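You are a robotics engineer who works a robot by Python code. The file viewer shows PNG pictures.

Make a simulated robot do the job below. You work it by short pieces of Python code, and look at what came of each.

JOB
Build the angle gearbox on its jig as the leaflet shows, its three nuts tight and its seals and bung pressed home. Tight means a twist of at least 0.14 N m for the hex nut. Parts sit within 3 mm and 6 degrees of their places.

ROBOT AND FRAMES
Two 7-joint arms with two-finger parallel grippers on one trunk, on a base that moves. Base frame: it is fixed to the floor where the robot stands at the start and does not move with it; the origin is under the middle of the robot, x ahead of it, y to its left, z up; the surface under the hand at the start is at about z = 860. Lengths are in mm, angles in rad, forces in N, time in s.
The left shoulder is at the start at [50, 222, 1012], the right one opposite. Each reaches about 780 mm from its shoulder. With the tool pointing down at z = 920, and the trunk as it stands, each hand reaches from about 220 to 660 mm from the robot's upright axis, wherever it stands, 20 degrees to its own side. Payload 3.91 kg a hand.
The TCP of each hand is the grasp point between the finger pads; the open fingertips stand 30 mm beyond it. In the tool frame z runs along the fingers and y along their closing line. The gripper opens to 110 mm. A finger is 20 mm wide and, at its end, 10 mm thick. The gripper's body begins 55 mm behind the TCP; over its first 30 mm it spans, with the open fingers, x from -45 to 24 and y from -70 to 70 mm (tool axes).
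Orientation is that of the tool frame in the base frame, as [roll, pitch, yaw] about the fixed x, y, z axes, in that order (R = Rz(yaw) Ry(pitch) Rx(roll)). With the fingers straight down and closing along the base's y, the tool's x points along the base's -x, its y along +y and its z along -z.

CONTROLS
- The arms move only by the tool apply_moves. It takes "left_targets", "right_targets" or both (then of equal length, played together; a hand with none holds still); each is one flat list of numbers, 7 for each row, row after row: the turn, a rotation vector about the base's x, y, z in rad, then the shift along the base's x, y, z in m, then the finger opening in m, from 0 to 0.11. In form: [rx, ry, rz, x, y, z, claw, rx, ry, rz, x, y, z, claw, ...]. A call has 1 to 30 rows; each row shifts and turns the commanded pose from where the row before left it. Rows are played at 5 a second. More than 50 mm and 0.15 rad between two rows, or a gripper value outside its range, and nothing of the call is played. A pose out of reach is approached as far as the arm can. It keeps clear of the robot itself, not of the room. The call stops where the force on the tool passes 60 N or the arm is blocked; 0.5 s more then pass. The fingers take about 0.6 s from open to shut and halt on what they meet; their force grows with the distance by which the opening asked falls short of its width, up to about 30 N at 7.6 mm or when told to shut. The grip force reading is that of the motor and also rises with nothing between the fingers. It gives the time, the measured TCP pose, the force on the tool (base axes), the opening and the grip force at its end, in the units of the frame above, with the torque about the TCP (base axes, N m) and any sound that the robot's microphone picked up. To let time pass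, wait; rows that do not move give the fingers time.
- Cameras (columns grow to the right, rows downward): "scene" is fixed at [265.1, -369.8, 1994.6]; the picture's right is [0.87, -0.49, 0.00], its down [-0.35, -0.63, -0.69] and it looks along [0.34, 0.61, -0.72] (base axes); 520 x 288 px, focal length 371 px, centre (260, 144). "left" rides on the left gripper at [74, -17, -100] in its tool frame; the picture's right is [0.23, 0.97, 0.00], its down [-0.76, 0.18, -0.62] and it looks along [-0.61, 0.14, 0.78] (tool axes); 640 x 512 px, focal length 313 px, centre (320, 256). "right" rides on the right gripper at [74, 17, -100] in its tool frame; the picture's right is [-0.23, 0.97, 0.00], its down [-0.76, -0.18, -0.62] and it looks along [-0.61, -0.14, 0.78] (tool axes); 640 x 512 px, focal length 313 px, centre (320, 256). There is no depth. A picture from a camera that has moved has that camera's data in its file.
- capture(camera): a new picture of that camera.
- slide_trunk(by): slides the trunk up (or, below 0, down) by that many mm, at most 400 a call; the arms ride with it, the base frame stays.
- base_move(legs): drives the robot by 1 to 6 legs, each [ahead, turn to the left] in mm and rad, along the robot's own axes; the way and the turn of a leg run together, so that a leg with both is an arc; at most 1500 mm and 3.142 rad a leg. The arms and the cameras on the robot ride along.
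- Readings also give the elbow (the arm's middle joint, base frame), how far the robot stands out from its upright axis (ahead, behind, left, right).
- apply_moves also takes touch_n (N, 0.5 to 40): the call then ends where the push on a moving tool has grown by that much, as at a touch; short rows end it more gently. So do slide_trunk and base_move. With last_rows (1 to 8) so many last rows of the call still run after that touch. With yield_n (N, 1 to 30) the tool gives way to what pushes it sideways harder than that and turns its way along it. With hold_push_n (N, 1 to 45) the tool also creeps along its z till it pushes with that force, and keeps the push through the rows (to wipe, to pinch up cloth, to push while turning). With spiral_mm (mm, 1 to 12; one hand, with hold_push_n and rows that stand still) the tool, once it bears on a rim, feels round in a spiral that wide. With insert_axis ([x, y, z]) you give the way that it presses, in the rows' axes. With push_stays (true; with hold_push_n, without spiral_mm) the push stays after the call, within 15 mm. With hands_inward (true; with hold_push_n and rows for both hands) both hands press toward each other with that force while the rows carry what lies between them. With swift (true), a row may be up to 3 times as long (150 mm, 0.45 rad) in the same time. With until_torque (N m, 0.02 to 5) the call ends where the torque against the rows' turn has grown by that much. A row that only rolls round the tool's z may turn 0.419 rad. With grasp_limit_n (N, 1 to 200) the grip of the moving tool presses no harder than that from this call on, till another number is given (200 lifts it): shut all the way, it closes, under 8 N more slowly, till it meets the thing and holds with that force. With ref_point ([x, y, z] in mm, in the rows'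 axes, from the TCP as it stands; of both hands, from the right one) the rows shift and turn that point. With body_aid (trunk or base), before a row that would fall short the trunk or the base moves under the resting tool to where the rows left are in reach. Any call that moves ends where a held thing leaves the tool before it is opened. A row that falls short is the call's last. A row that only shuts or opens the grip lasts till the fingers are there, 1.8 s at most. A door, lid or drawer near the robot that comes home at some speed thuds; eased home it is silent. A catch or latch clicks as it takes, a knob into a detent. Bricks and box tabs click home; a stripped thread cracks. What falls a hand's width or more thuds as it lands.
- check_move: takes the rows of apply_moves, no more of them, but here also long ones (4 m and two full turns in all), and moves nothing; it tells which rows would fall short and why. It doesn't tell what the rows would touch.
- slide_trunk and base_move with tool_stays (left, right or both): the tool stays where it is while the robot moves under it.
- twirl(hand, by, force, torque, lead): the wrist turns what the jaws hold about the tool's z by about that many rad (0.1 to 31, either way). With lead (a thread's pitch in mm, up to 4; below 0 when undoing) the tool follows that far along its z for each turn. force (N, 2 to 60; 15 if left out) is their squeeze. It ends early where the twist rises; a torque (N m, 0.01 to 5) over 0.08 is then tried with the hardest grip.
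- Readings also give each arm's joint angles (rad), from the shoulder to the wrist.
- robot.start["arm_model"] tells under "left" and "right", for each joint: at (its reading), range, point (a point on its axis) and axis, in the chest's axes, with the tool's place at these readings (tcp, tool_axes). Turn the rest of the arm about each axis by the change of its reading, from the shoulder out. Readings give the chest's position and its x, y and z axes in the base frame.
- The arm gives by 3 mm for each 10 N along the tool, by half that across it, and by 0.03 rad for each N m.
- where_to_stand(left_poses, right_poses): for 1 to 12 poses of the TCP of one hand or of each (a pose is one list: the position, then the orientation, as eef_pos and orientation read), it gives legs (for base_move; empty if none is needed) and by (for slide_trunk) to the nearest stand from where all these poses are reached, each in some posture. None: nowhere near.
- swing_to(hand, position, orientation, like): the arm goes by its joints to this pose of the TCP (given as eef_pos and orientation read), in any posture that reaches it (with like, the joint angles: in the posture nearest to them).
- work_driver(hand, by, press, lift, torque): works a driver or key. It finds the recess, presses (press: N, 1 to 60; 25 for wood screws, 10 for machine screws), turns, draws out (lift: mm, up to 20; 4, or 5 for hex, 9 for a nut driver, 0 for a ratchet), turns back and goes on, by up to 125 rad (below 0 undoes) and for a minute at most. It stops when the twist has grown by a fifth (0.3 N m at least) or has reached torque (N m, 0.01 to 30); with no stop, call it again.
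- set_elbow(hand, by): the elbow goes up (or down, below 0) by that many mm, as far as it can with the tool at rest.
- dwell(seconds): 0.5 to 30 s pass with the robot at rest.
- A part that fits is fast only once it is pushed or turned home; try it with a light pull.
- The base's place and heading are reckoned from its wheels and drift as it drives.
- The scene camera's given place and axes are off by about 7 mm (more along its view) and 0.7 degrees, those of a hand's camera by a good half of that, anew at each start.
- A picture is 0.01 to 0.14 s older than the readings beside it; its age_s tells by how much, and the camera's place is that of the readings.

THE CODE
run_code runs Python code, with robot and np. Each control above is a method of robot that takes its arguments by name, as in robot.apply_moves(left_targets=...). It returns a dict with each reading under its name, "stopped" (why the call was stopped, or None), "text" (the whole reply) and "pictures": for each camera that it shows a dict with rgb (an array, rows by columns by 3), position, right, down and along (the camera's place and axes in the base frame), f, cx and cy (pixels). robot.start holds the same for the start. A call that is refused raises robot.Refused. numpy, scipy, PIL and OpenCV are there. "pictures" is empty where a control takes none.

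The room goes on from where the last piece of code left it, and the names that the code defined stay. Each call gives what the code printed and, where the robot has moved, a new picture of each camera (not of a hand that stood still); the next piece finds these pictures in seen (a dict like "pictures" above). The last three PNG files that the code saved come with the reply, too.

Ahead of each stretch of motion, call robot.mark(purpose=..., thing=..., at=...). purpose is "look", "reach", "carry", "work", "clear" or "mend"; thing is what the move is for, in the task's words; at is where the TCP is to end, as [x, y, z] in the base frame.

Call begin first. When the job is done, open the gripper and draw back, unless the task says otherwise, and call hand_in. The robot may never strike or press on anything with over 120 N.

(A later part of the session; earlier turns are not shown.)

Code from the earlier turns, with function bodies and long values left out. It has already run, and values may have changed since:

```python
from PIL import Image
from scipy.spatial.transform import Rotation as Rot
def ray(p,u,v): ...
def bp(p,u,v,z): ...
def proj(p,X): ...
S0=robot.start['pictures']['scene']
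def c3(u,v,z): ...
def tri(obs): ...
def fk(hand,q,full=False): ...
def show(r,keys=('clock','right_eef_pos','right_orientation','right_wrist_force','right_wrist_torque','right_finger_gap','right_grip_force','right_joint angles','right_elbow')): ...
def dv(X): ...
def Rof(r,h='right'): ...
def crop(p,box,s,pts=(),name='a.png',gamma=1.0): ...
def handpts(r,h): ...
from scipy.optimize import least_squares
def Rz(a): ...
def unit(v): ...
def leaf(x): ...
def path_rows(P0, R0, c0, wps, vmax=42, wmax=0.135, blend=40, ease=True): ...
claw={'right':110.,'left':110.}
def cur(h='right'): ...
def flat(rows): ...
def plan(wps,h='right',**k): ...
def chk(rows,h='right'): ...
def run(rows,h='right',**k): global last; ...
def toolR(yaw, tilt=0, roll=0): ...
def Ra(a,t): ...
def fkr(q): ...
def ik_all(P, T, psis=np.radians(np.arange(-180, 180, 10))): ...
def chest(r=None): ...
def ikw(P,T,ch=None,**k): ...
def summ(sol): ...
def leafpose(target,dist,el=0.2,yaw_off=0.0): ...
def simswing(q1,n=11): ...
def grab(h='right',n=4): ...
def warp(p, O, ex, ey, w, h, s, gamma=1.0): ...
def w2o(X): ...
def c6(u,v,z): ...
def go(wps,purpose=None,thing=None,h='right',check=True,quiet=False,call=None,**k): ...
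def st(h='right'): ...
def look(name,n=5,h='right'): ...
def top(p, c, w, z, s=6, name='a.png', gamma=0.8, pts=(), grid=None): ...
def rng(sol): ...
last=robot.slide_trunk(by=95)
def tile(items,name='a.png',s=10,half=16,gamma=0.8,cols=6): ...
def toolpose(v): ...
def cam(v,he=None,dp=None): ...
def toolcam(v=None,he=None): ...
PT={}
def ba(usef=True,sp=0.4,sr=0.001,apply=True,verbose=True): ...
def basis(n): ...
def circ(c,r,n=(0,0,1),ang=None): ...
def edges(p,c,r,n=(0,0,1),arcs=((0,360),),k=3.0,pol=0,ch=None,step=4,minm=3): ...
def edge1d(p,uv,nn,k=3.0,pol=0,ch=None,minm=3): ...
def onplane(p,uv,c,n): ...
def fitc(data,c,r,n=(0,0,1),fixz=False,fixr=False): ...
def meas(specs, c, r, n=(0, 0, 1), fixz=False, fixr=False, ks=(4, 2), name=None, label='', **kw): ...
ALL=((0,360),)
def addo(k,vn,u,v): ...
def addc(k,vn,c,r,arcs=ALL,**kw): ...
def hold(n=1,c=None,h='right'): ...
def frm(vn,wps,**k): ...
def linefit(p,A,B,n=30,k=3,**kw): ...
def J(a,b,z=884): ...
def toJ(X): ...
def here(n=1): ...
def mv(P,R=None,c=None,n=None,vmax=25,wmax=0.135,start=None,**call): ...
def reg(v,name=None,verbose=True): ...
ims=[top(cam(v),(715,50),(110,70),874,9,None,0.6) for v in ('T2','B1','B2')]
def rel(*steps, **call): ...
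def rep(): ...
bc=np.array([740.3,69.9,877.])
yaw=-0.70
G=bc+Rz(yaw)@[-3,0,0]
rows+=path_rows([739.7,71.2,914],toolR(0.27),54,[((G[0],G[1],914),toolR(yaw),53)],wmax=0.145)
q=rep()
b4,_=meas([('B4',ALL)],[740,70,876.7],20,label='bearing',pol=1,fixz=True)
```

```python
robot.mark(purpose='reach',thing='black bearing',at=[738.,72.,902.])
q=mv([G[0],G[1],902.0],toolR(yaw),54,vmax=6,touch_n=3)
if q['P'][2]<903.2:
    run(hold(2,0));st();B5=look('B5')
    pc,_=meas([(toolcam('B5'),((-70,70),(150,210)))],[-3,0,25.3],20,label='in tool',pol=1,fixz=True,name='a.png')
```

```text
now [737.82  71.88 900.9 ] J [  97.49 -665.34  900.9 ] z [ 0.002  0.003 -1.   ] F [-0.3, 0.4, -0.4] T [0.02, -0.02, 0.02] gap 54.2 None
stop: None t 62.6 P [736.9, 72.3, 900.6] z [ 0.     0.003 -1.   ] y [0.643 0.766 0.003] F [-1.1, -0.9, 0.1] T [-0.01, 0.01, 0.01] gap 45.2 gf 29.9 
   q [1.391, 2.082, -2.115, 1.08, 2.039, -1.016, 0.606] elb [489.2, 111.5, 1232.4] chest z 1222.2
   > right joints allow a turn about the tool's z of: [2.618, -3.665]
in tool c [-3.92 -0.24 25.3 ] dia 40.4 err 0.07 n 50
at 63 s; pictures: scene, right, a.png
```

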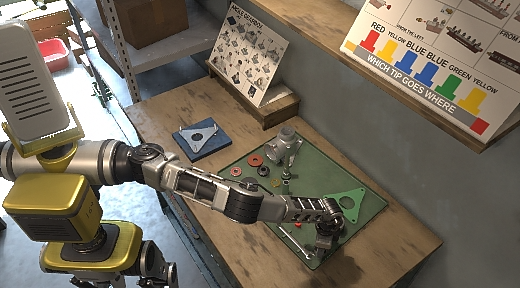

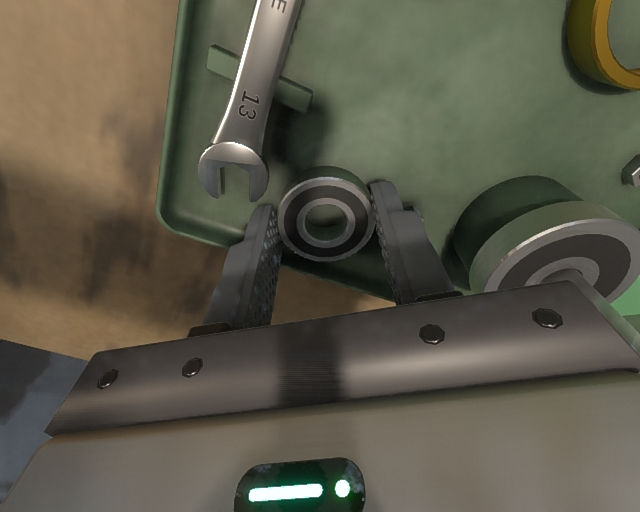

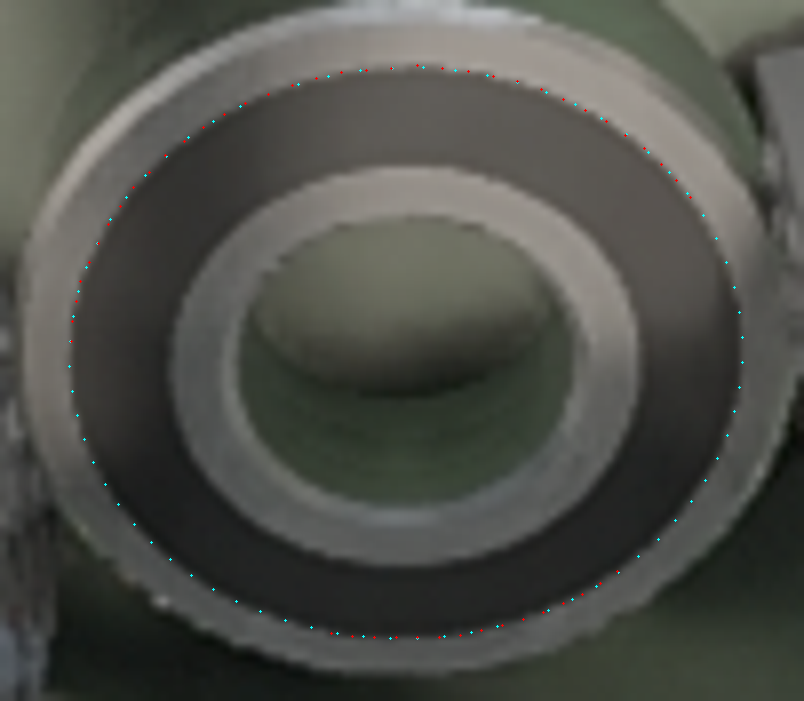

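```python
AX=np.array([0.7,0.1])
def over(ab,off,R,z):
    # TCP place that puts the tool point off on the vertical through jig point ab
    X=J(ab[0],ab[1],z);o=R@np.array(off);return np.array([X[0]-o[0],X[1]-o[1],z])
Rj=toolR(0.9);off=[-3.1,0,24];Pj=over(AX,off,Rj,944);P,R=cur()
go([(P+[-5,0,60],None,0),((650,330,1000),toolR(0.0),0),(Pj+[10,-30,55],Rj,0),(Pj+[0,0,30],Rj,0),(Pj,Rj,0)],'carry','black bearing',blend=30)
B6=look('B6');q=reg('B6')
pc,_=meas([(toolcam('B6'),((-70,70),(150,210)))],off,20,label='in tool',pol=1,fixr=True)
print('bearing in J',toJ(q['P']+q['R']@pc))
crop(q,(170,60,490,330),5,proj(q,circ(J(*AX,896.3),23.6)),'a.png',0.7)
```

```text
20 rows: every row is in reach
stop: stopped in row 20 (right hand): the held thing left the tool; the commanded pose is now the measured one t 67.5 P [549.3, 716.7, 945.5] z [ 0.001  0.004 -1.   ] y [-0.783  0.622  0.002] F [-0.6, 0.4, -0.5] T [0.0, -0.02, 0.01] gap 0.1 gf 22.8 
   q [1.114, 0.819, -1.203, 1.602, 1.264, -1.599, 0.89] elb [593.8, 428.6, 1133.2] chest z 1221.8
   > right joints allow a turn about the tool's z of: [2.094, -3.84]
   > stopped in row 20 (right hand): the held thing left the tool; the commanded pose is now the measured one
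reg [27, 40, 32, 32] d [-0.75 -0.11 -0.95] [ 0.1  0.5 -1.5] cost 9.6 TCP in J [ -1.17  -0.39 944.91] z [ 0.001  0.004 -1.   ]
in tool c [-11.75  -3.35  44.38] dia 40 err 0.43 n 12
bearing in J [  9.676   5.451 900.565]
at 68 s; pictures: scene, right, a.png
```

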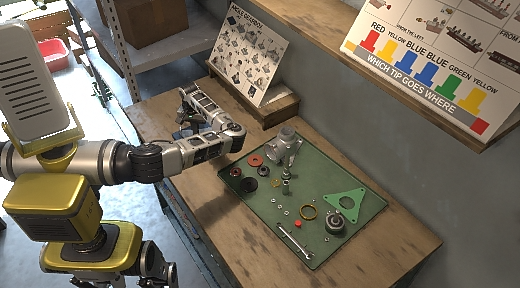

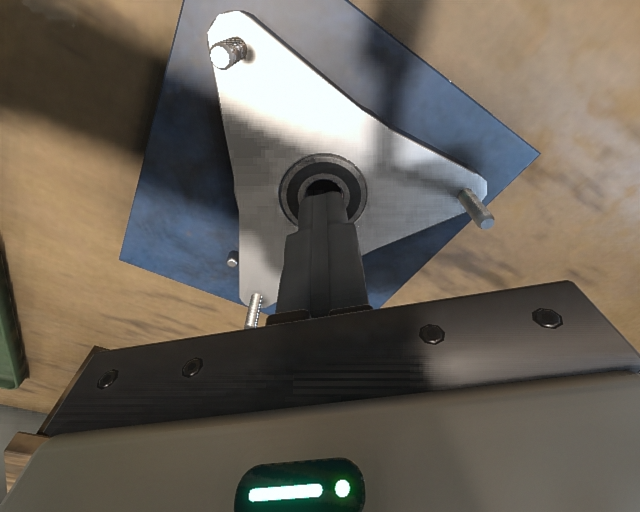

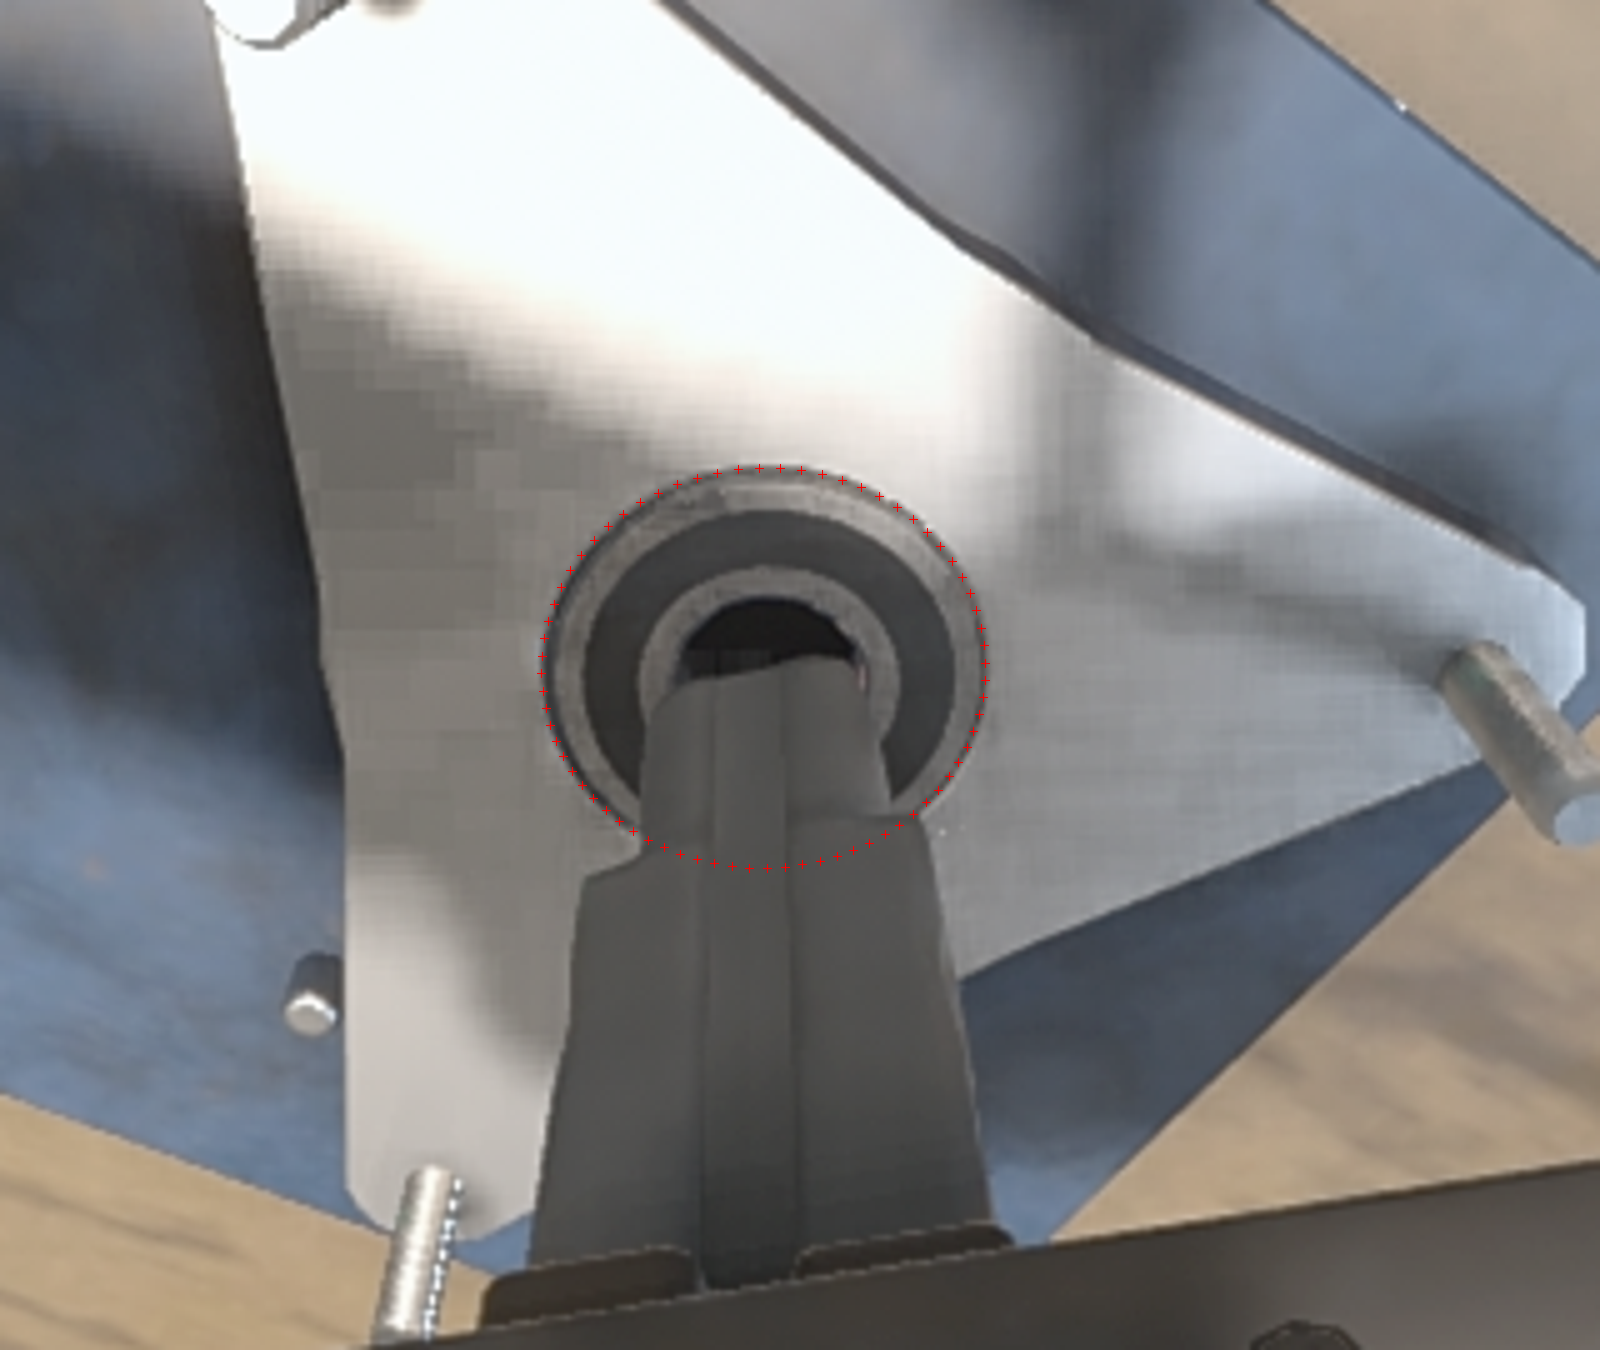

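```python
print(last['text'][-400:])
c_,r_=meas([('B6',((110,350),))],J(*AX,896),20,label='seal ring',pol=1,fixr=True,name='a.png');print(toJ(c_))
c_,r_=meas([('B6',((120,340),))],J(*AX,896),14,label='inner ring',pol=-1,fixz=True);print(toJ(c_))
c_,r_=meas([('B6',((100,360),))],J(*AX,896.3),23.9,label='pocket',pol=1,fixz=True,ks=(1.5,1),name='b.png');print(toJ(c_))
meas([('B1',ALL)],[740.2,69.9,876.5],14,label='inner ring on tray',pol=-1,fixz=True)
```

```text
s allow a turn about the tool's z of: [2.094, -3.84]
trunk travel left (down, up): [-463.0, 19.0]
robot x, y, heading: [98.5, 418.8, 1.068]
stands out: [525.0, 293.0, 446.0, 497.0]
chest position: [99.3, 418.1, 1221.8]
chest axes: [[0.4812, 0.8766, 0.0], [-0.8766, 0.4812, 0.0], [0.0, 0.0, 1.0]]
stopped in row 20 (right hand): the held thing left the tool; the commanded pose is now the measured one
seal ring c [550.47 718.59 895.41] dia 40 err 0.09 n 60
[  1.215   1.046 895.415]
inner ring c [550.29 718.43 896.  ] dia 27.95 err 0.1 n 54
[  1.009   0.911 896.   ]
pocket c [549.98 717.74 896.3 ] dia 47.57 err 0.18 n 65
[  0.611   0.275 896.3  ]
inner ring on tray c [740.18  69.95 876.5 ] dia 28.01 err 0.08 n 90
at 68 s; pictures: a.png, b.png
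```

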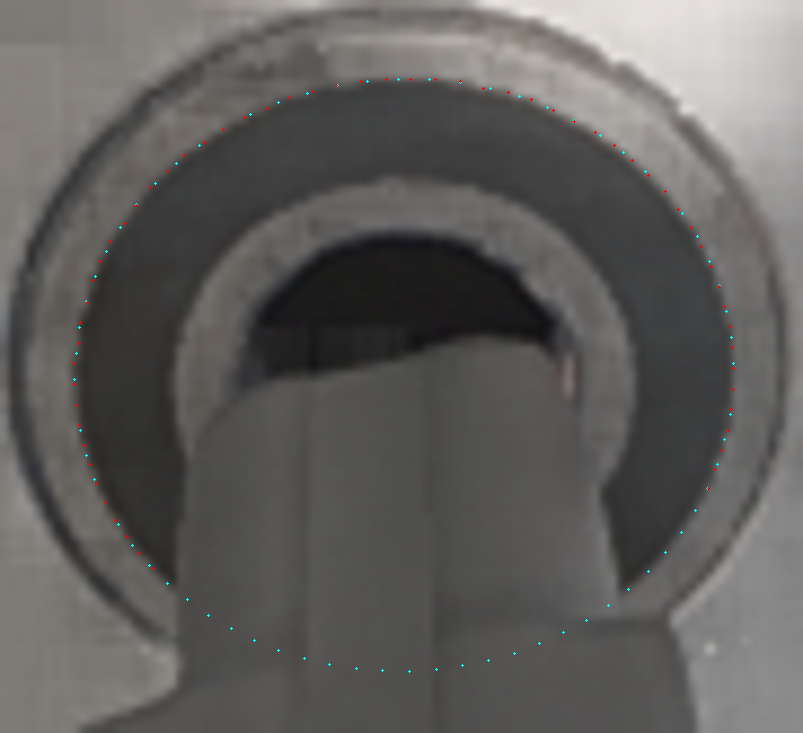

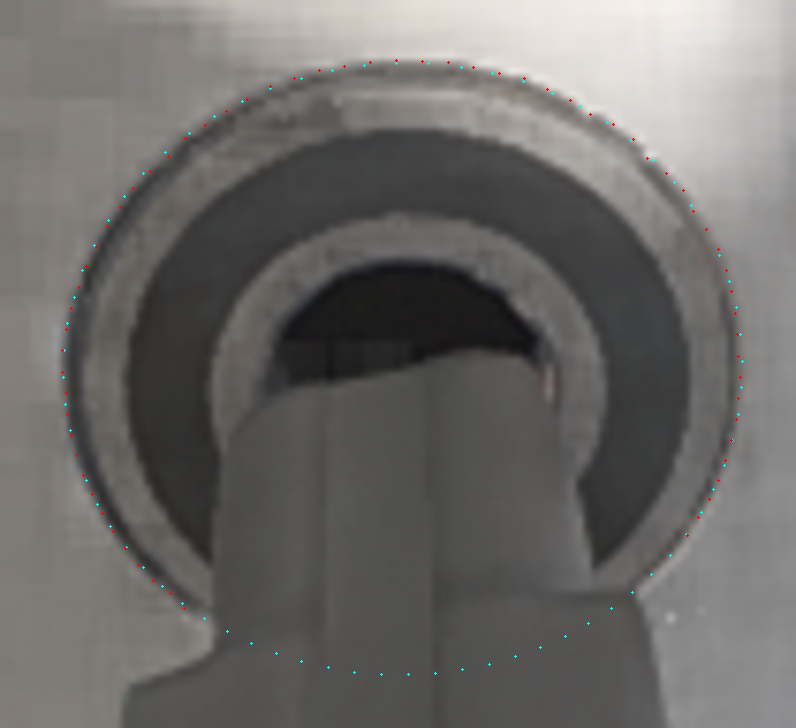

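```python
sp=[(PT['orange'],571,360),(PT['grey'],534,499),(PT['shim'],692,497),(PT['w1'],680,602),(PT['nutA'],923,602),(PT['nutC'],1002,833),(PT['pinion'],1066,666),(PT['gR'],1160,722),(PT['cpocket'],930,435),(np.array([740.2,69.9,877]),968,886),(J(-74.5,90),72,208),(J(115.5,90),305,101),(J(115.5,-90),434,248),(J(-74.5,-90),194,363),(PT['hB'],843,240)]
def scam(x):
    R=Rot.from_rotvec(x[3:]).as_matrix()@Rz(0.03);d=dict(S0)
    d['position']=w2o(S0['position'])+x[:3]
    for k in ('right','down','along'): d[k]=R@S0[k]
    return d
s=least_squares(lambda x:np.r_[np.concatenate([proj(scam(x),X)-[160+u/6,100+v/6] for X,u,v in sp])/0.3,x[:3]/15],np.zeros(6),x_scale=[1,1,1,.001,.001,.001]);print(s.x,np.abs(s.fun).max())
SO=scam(s.x)
def sc6(u,v,z): return bp(SO,160+u/6,100+v/6,z)
for z in (1030,1040,1050,1060): print('shaft top',sc6(768,277,z))
for z in (990,1000,1010): print('housing top',sc6(757,185,z))
print('sleeve',tri([(cam('C1'),562.3,203.3),(cam('C3'),526.3,175),(SO,160+755/6,100+494/6)]))
print('holder',tri([(cam('T1'),279,231),(cam('C3'),406,221)]))
hA=np.arctan2(*(PT['hL']-PT['hR'])[1::-1])-np.pi/2;hc=(PT['hL']+PT['hR'])/2+Rz(hA)@[39.8,0,0];print('housing',hc,hA)
crop(cam('T1'),(235,195,325,335),9,[],'a.png',0.7);crop(cam('C3'),(370,185,520,310),9,[],'b.png',0.6)
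```

```text
[ 20.649 -16.168  -2.647  -0.005  -0.003   0.011] 3.0131406774358993
shaft top [ 791.539  398.052 1030.   ]
shaft top [ 786.274  390.096 1040.   ]
shaft top [ 781.009  382.141 1050.   ]
shaft top [ 775.744  374.186 1060.   ]
housing top [847.174 504.148 990.   ]
housing top [ 841.564  495.451 1000.   ]
housing top [ 835.953  486.755 1010.   ]
sleeve (array([748.341, 324.703, 927.179]), [array([-0.6,  1.8]), array([0.5, 1.9]), array([0.3, 0.4])])
holder (array([789.18 , 389.559, 870.713]), [array([-1.2, -1. ]), array([-1.6,  1.9])])
housing [851.845 505.109 877.57 ] 0.23170431019006021
at 68 s; pictures: a.png, b.png
```

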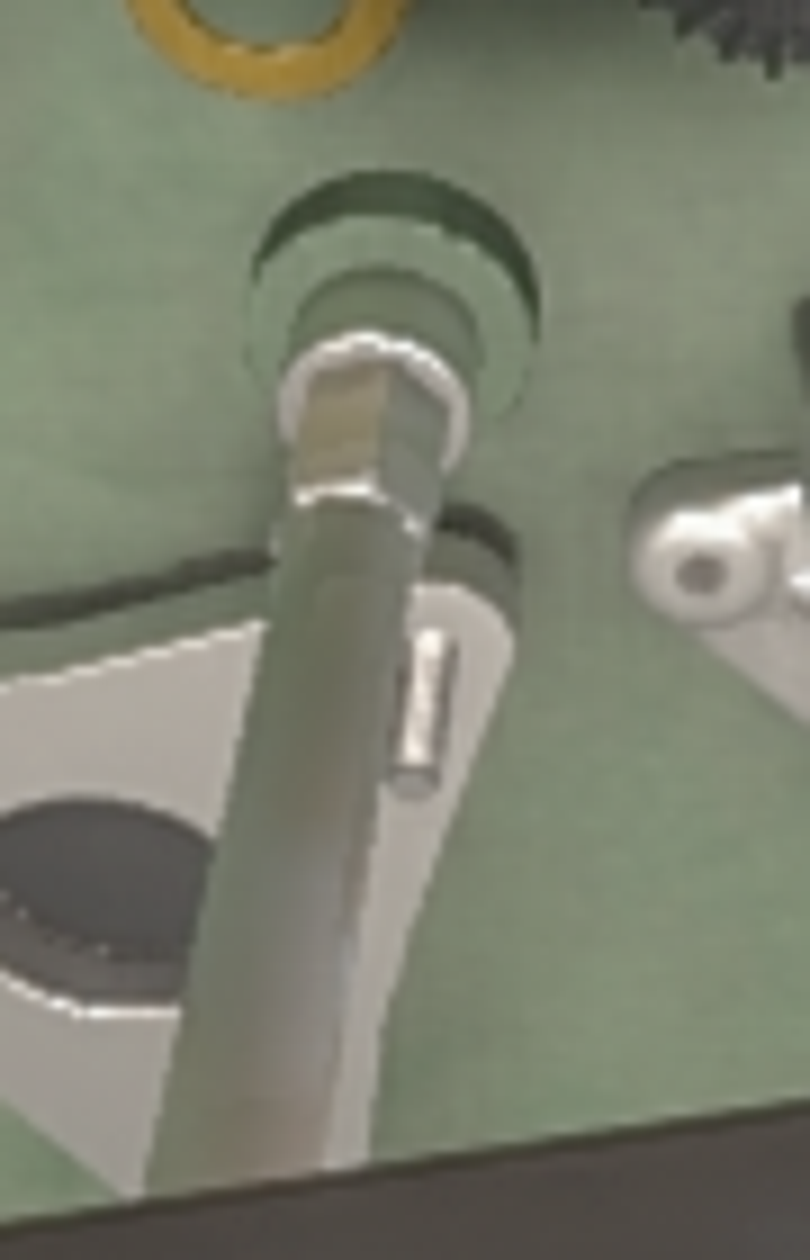

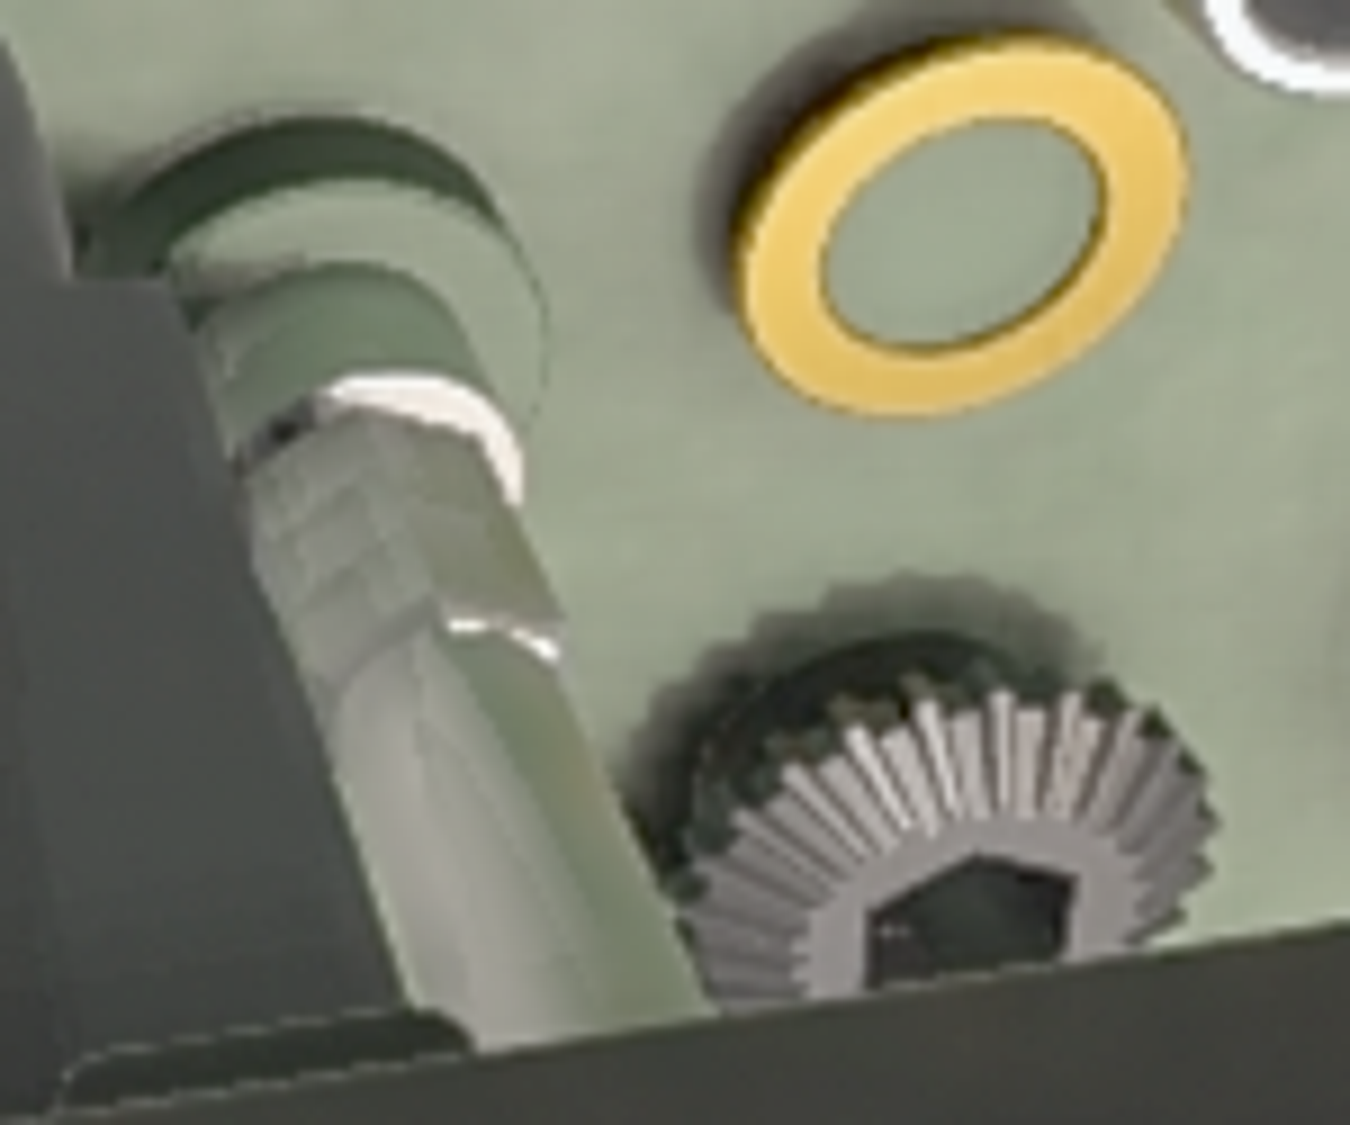

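```python
P,R=cur()
go([(P+[5,-10,60],None,20),((680,530,1085),toolR(0.45),44),((785,390,1085),toolR(0.2),44)],'reach','shaft',blend=35)
S1=look('S1')
crop(cam('S1'),(170,60,490,330),5,[proj(cam('S1'),[785,390,z]) for z in (875,1041)],'a.png',0.7)
```

```text
13 rows: every row is in reach
stop: None t 70.6 P [784.4, 389.8, 1084.7] z [-0.003  0.001 -1.   ] y [-0.206  0.979  0.002] F [-1.0, 0.7, 0.4] T [-0.03, 0.02, 0.04] gap 44.0 gf 0.0 
   q [1.073, 1.71, -0.976, 1.417, 1.623, -1.681, 0.593] elb [572.4, 198.1, 1245.7] chest z 1221.8
   > right joints allow a turn about the tool's z of: [2.269, -3.491]
at 71 s; pictures: scene, right, a.png
```

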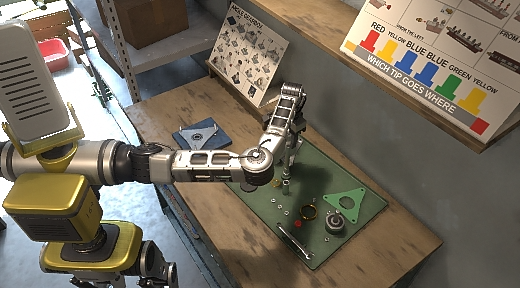

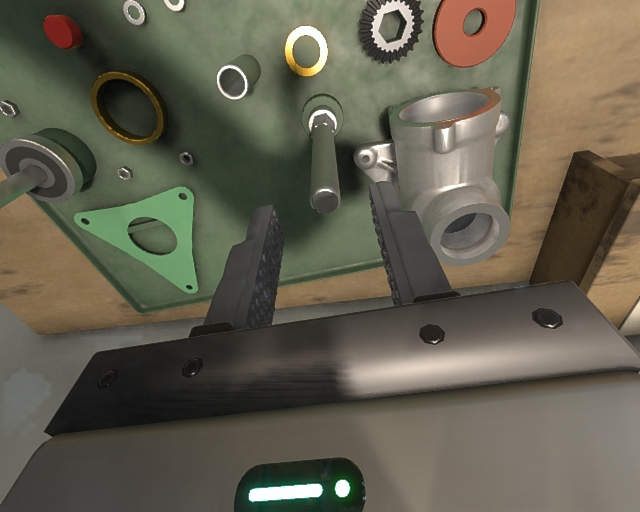

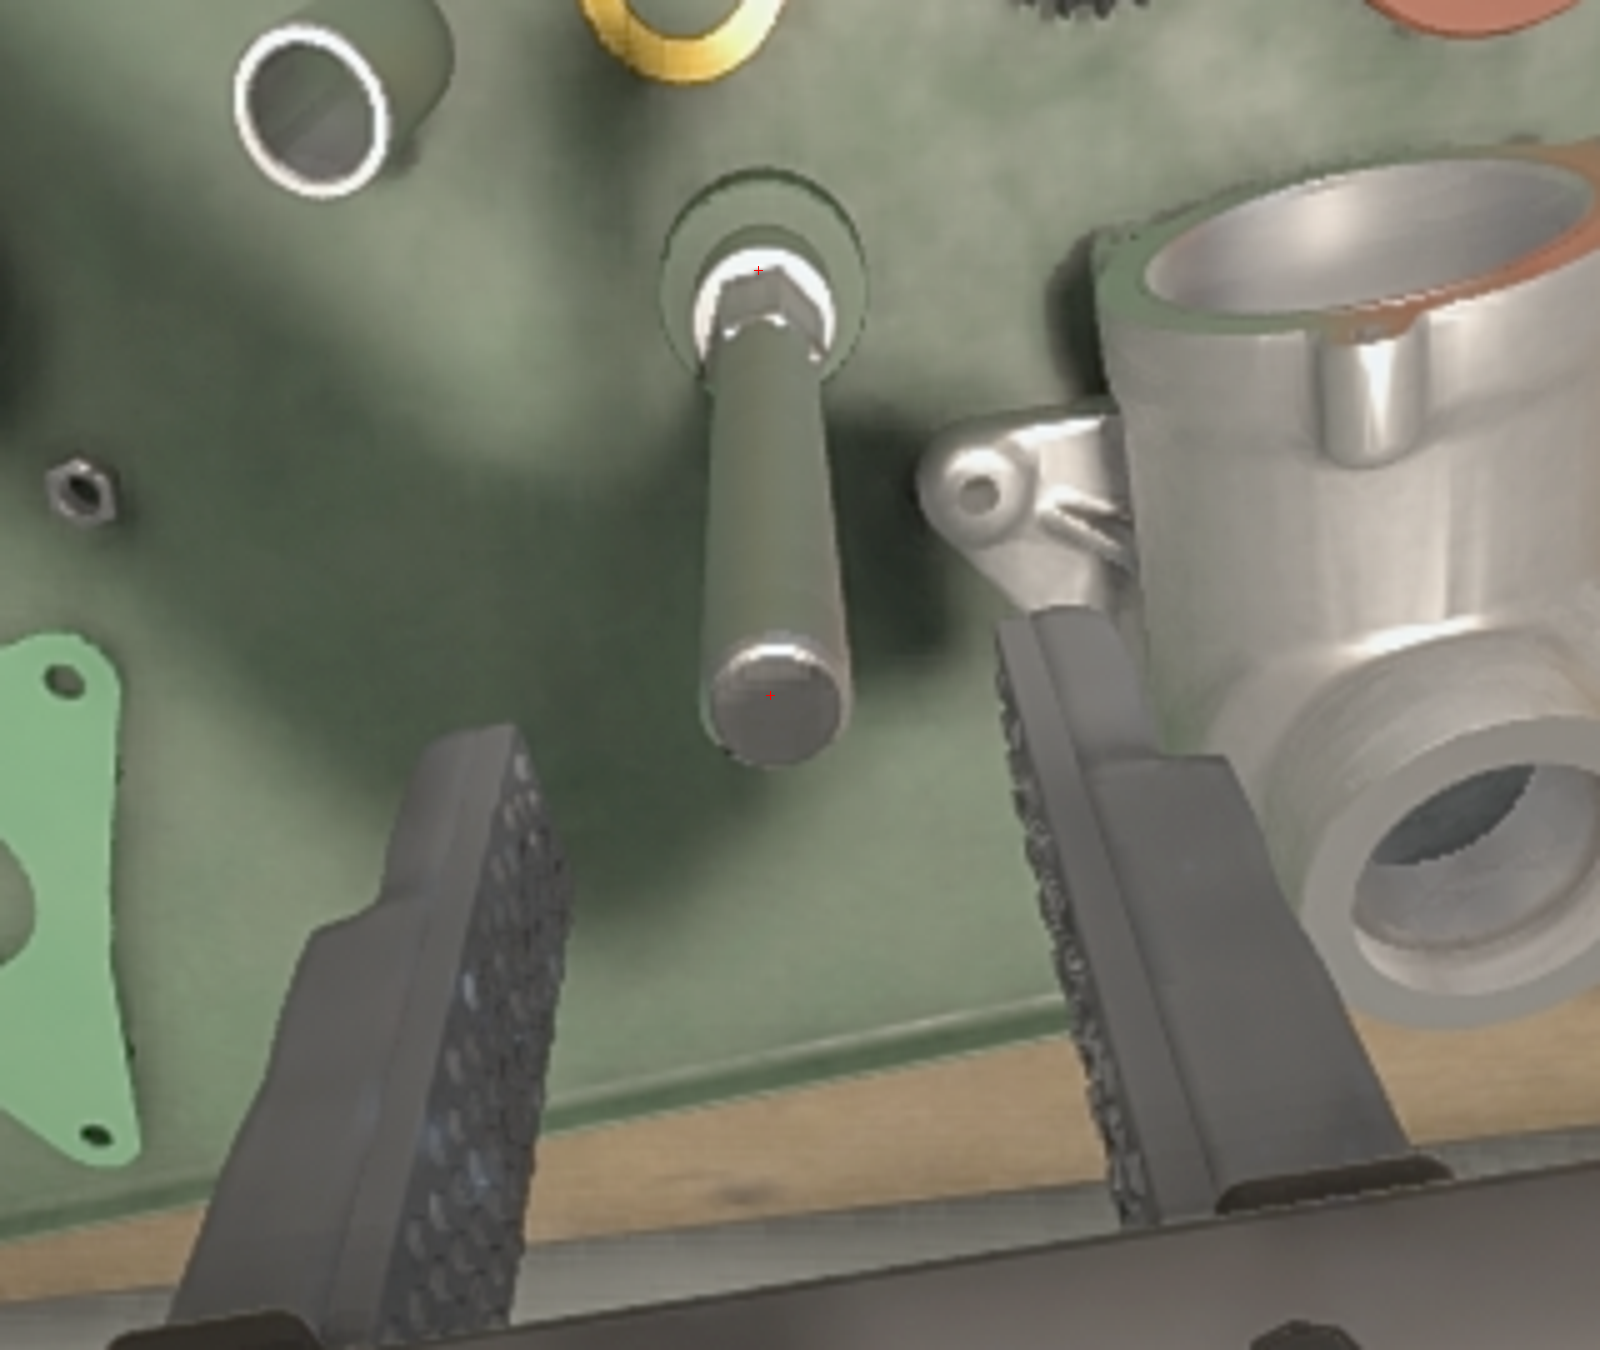

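```python
def pred(vn,keys,name='a.png',**k):
    it=[(vn,*proj(cam(vn),PT[x])) for x in keys];tile(it,name,**k);return [(x,round(i[1],1),round(i[2],1)) for x,i in zip(keys,it)]
addc('shim','S1',PT['shim'],18.2,ch=[1,0,-1],pol=-1)
addo('hR','S1',170+980/5,60+493/5);addo('gL','S1',170+65/5,60+681/5);addo('gL','T2',295.2,156.8);addo('gB','S1',170+96/5,60+1135/5);addo('gB','T2',312.3,266.4)
addo('nutA','S1',170+80/5,60+493/5)
print(pred('S1',['nutB','nutC','gR','orange','w1','nutA']))
ba(True,verbose=False);print({k:PT[k].round(1) for k in ('gL','gB','gR','hR','shim')})
p=cam('S1')
cc,cr=meas([('S1',((100,260),)),('T1',((100,260),)),('C3',((200,260),))],[787,390.5,890],13,label='collar top',pol=-1,name='b.png',ks=(3,2))
for z in (1038,1041,1044): print(bp(p,325.1,202.2,z))
```

```text
shim S1 c [735.4  378.4  873.09] dia 37.84 err 0.15 n 69
[('nutB', np.float64(123.2), np.float64(174.7)), ('nutC', np.float64(5.1), np.float64(110.3)), ('gR', np.float64(84.1), np.float64(221.8)), ('orange', np.float64(474.3), np.float64(22.1)), ('w1', np.float64(213.8), np.float64(-17.1)), ('nutA', np.float64(185.4), np.float64(159.0))]
cost 36.96260102741754 dof 55 dC [ 2.274 -2.383 -1.265] +- [0.4   0.272 0.628] rot [-2.074 -0.767 -3.443] +- [1.282 1.996 1.161] finger [-0.308  0.717  0.036]
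{'gL': array([868.7, 233.9, 872.3]), 'gB': array([1007.5,  202.3,  873.2]), 'gR': array([897.4, 111.1, 874.9]), 'hR': array([827.8, 433.8, 878.1]), 'shim': array([735.7, 377.8, 872.9])}
collar top c [789.2  390.54 893.17] dia 24.53 err 0.09 n 64
[ 788.729  390.275 1038.   ]
[ 787.084  390.244 1041.   ]
[ 785.44   390.212 1044.   ]
at 71 s; pictures: a.png, b.png
```

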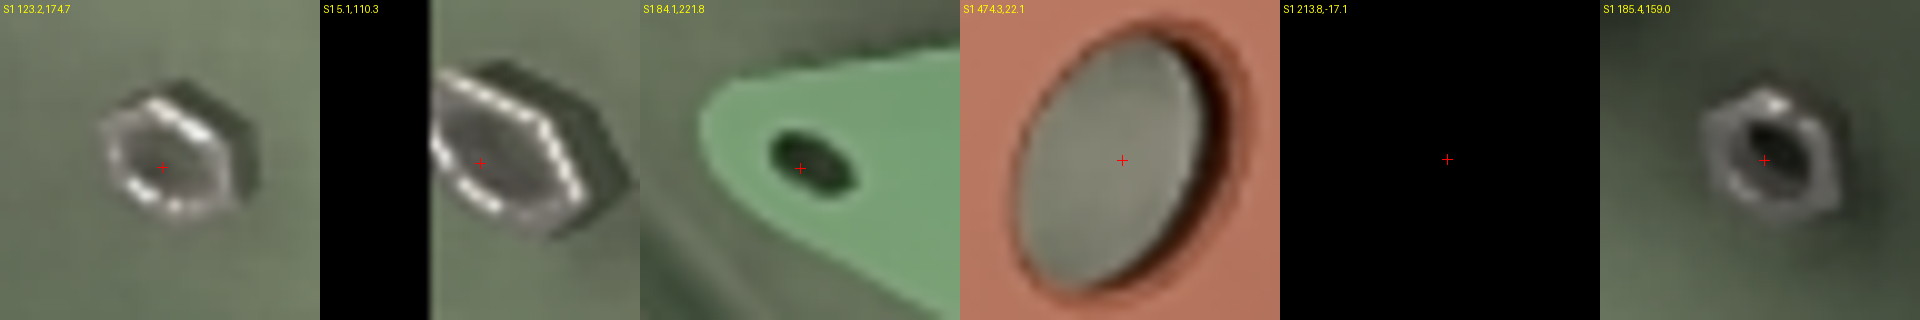

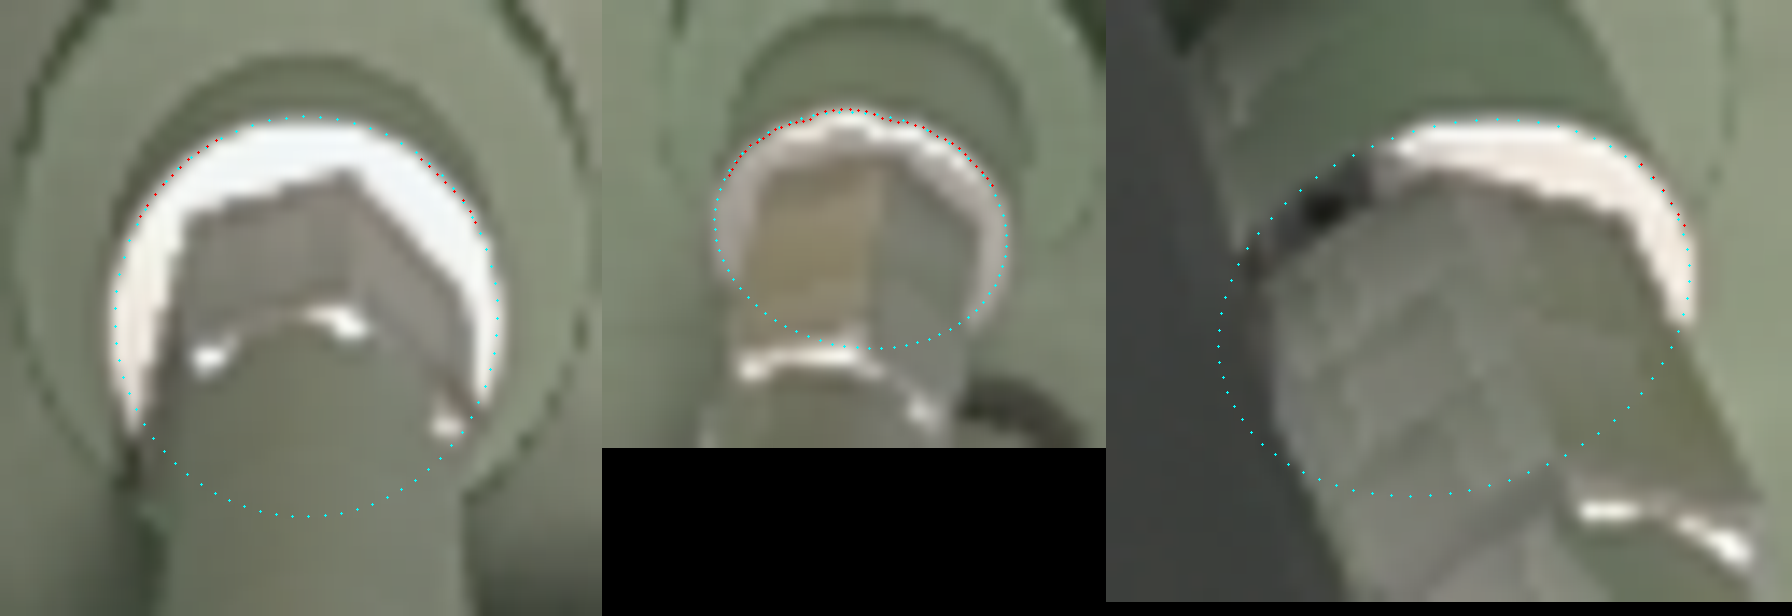

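```python
G=np.array([789.1,390.4,1025])
robot.mark(purpose='reach',thing='shaft',at=[float(x) for x in G])
q=mv(G,toolR(0.2),30,vmax=28,start=cam('S1'))
run(hold(2,0));st();S2=look('S2')
crop(cam('S2'),(250,90,400,320),5,[],'a.png',0.7)
```

```text
now [ 788.52  390.9  1025.52] J [ 191.74 -356.37 1025.52] z [-0.002  0.001 -1.   ] F [-0.3, 0.0, -0.1] T [-0.01, -0.01, 0.01] gap 30.2 None
stop: None t 72.8 P [789.3, 390.8, 1025.3] z [-0.004 -0.    -1.   ] y [-0.193  0.981  0.001] F [-0.2, 0.1, 0.5] T [-0.04, 0.06, -0.02] gap 16.5 gf 30.5 
   q [1.002, 1.702, -1.101, 1.407, 1.658, -1.491, 0.592] elb [571.1, 200.5, 1238.2] chest z 1218.5
   > right joints allow a turn about the tool's z of: [2.269, -3.491]
at 73 s; pictures: scene, right, a.png
```

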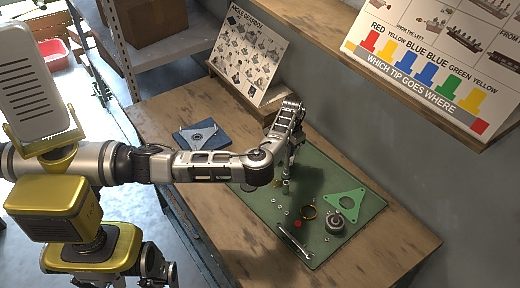

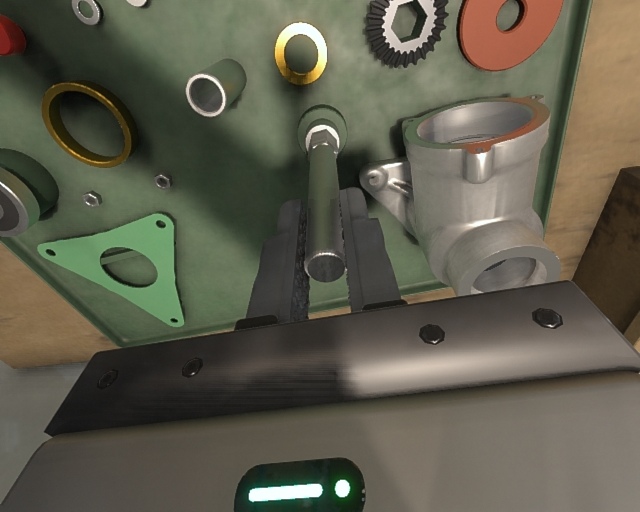

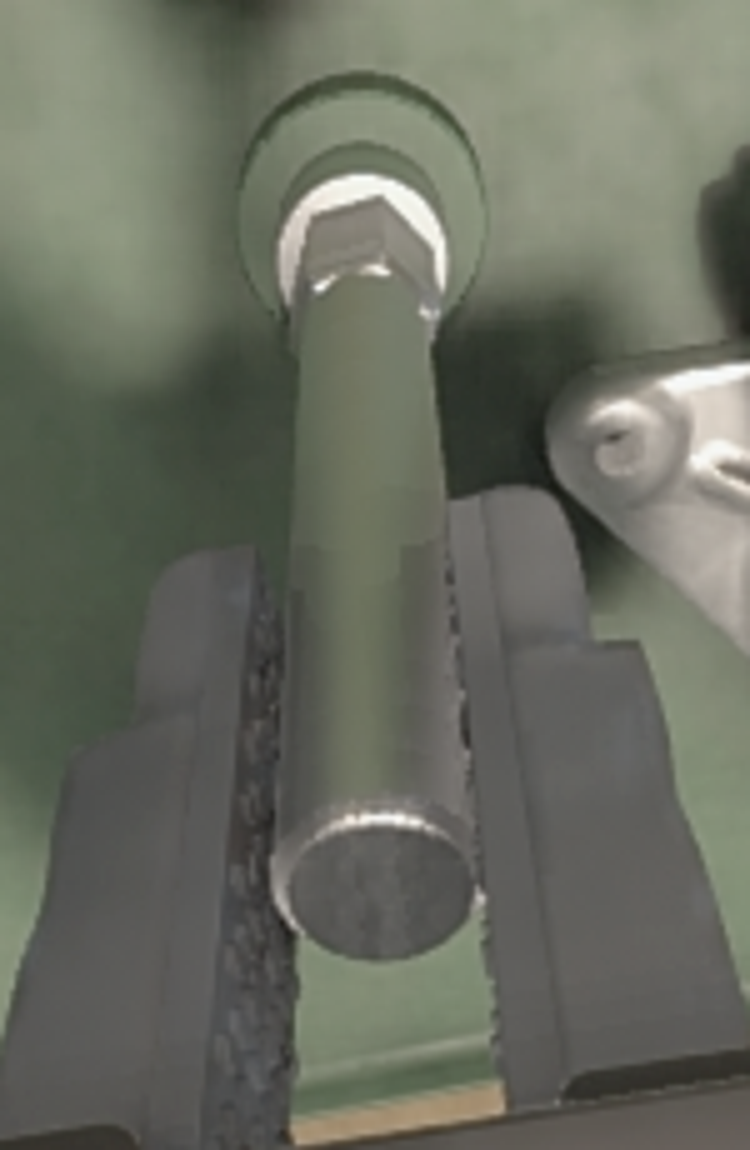

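```python
print(tri([(cam('S1'),325.1,202.2),(cam('S2'),326.1,268.3)]))
AX=np.array([0.75,0.35])
Rj=toolR(0.9);Pj=J(*AX,1069);P,R=cur()
go([(P+[0,0,45],None,0),(P+[-25,5,90],None,0),(Pj+[15,-20,48],Rj,0),(Pj+[0,0,28],Rj,0),(Pj,Rj,0)],'carry','shaft',blend=20,vmax=36)
S3=look('S3');q=reg('S3')
crop(q,(250,90,400,320),6,proj(q,circ(J(*AX,896.3),10)),'a.png',0.7)
```

```text
(array([ 790.936,  390.561, 1033.991]), [array([0.4, 0. ]), array([-0.6, -0. ])])
16 rows: every row is in reach
stop: None t 76.4 P [549.2, 716.4, 1069.8] z [ 0.006  0.01  -1.   ] y [-0.782  0.623  0.002] F [-0.2, -0.2, -3.9] T [0.01, 0.03, 0.0] gap 16.5 gf 30.3 
   q [1.454, 0.855, -1.3, 1.648, 1.499, -1.751, 0.948] elb [604.9, 436.8, 1205.9] chest z 1225.7
   > right joints allow a turn about the tool's z of: [2.094, -3.84]
reg [32, 38, 31, 32] d [-0.75  0.31 -1.59] [-0.1 -0.  -1.6] cost 20.0 TCP in J [  -1.75   -0.17 1067.86] z [ 0.007  0.008 -1.   ]
at 76 s; pictures: scene, right, a.png
```

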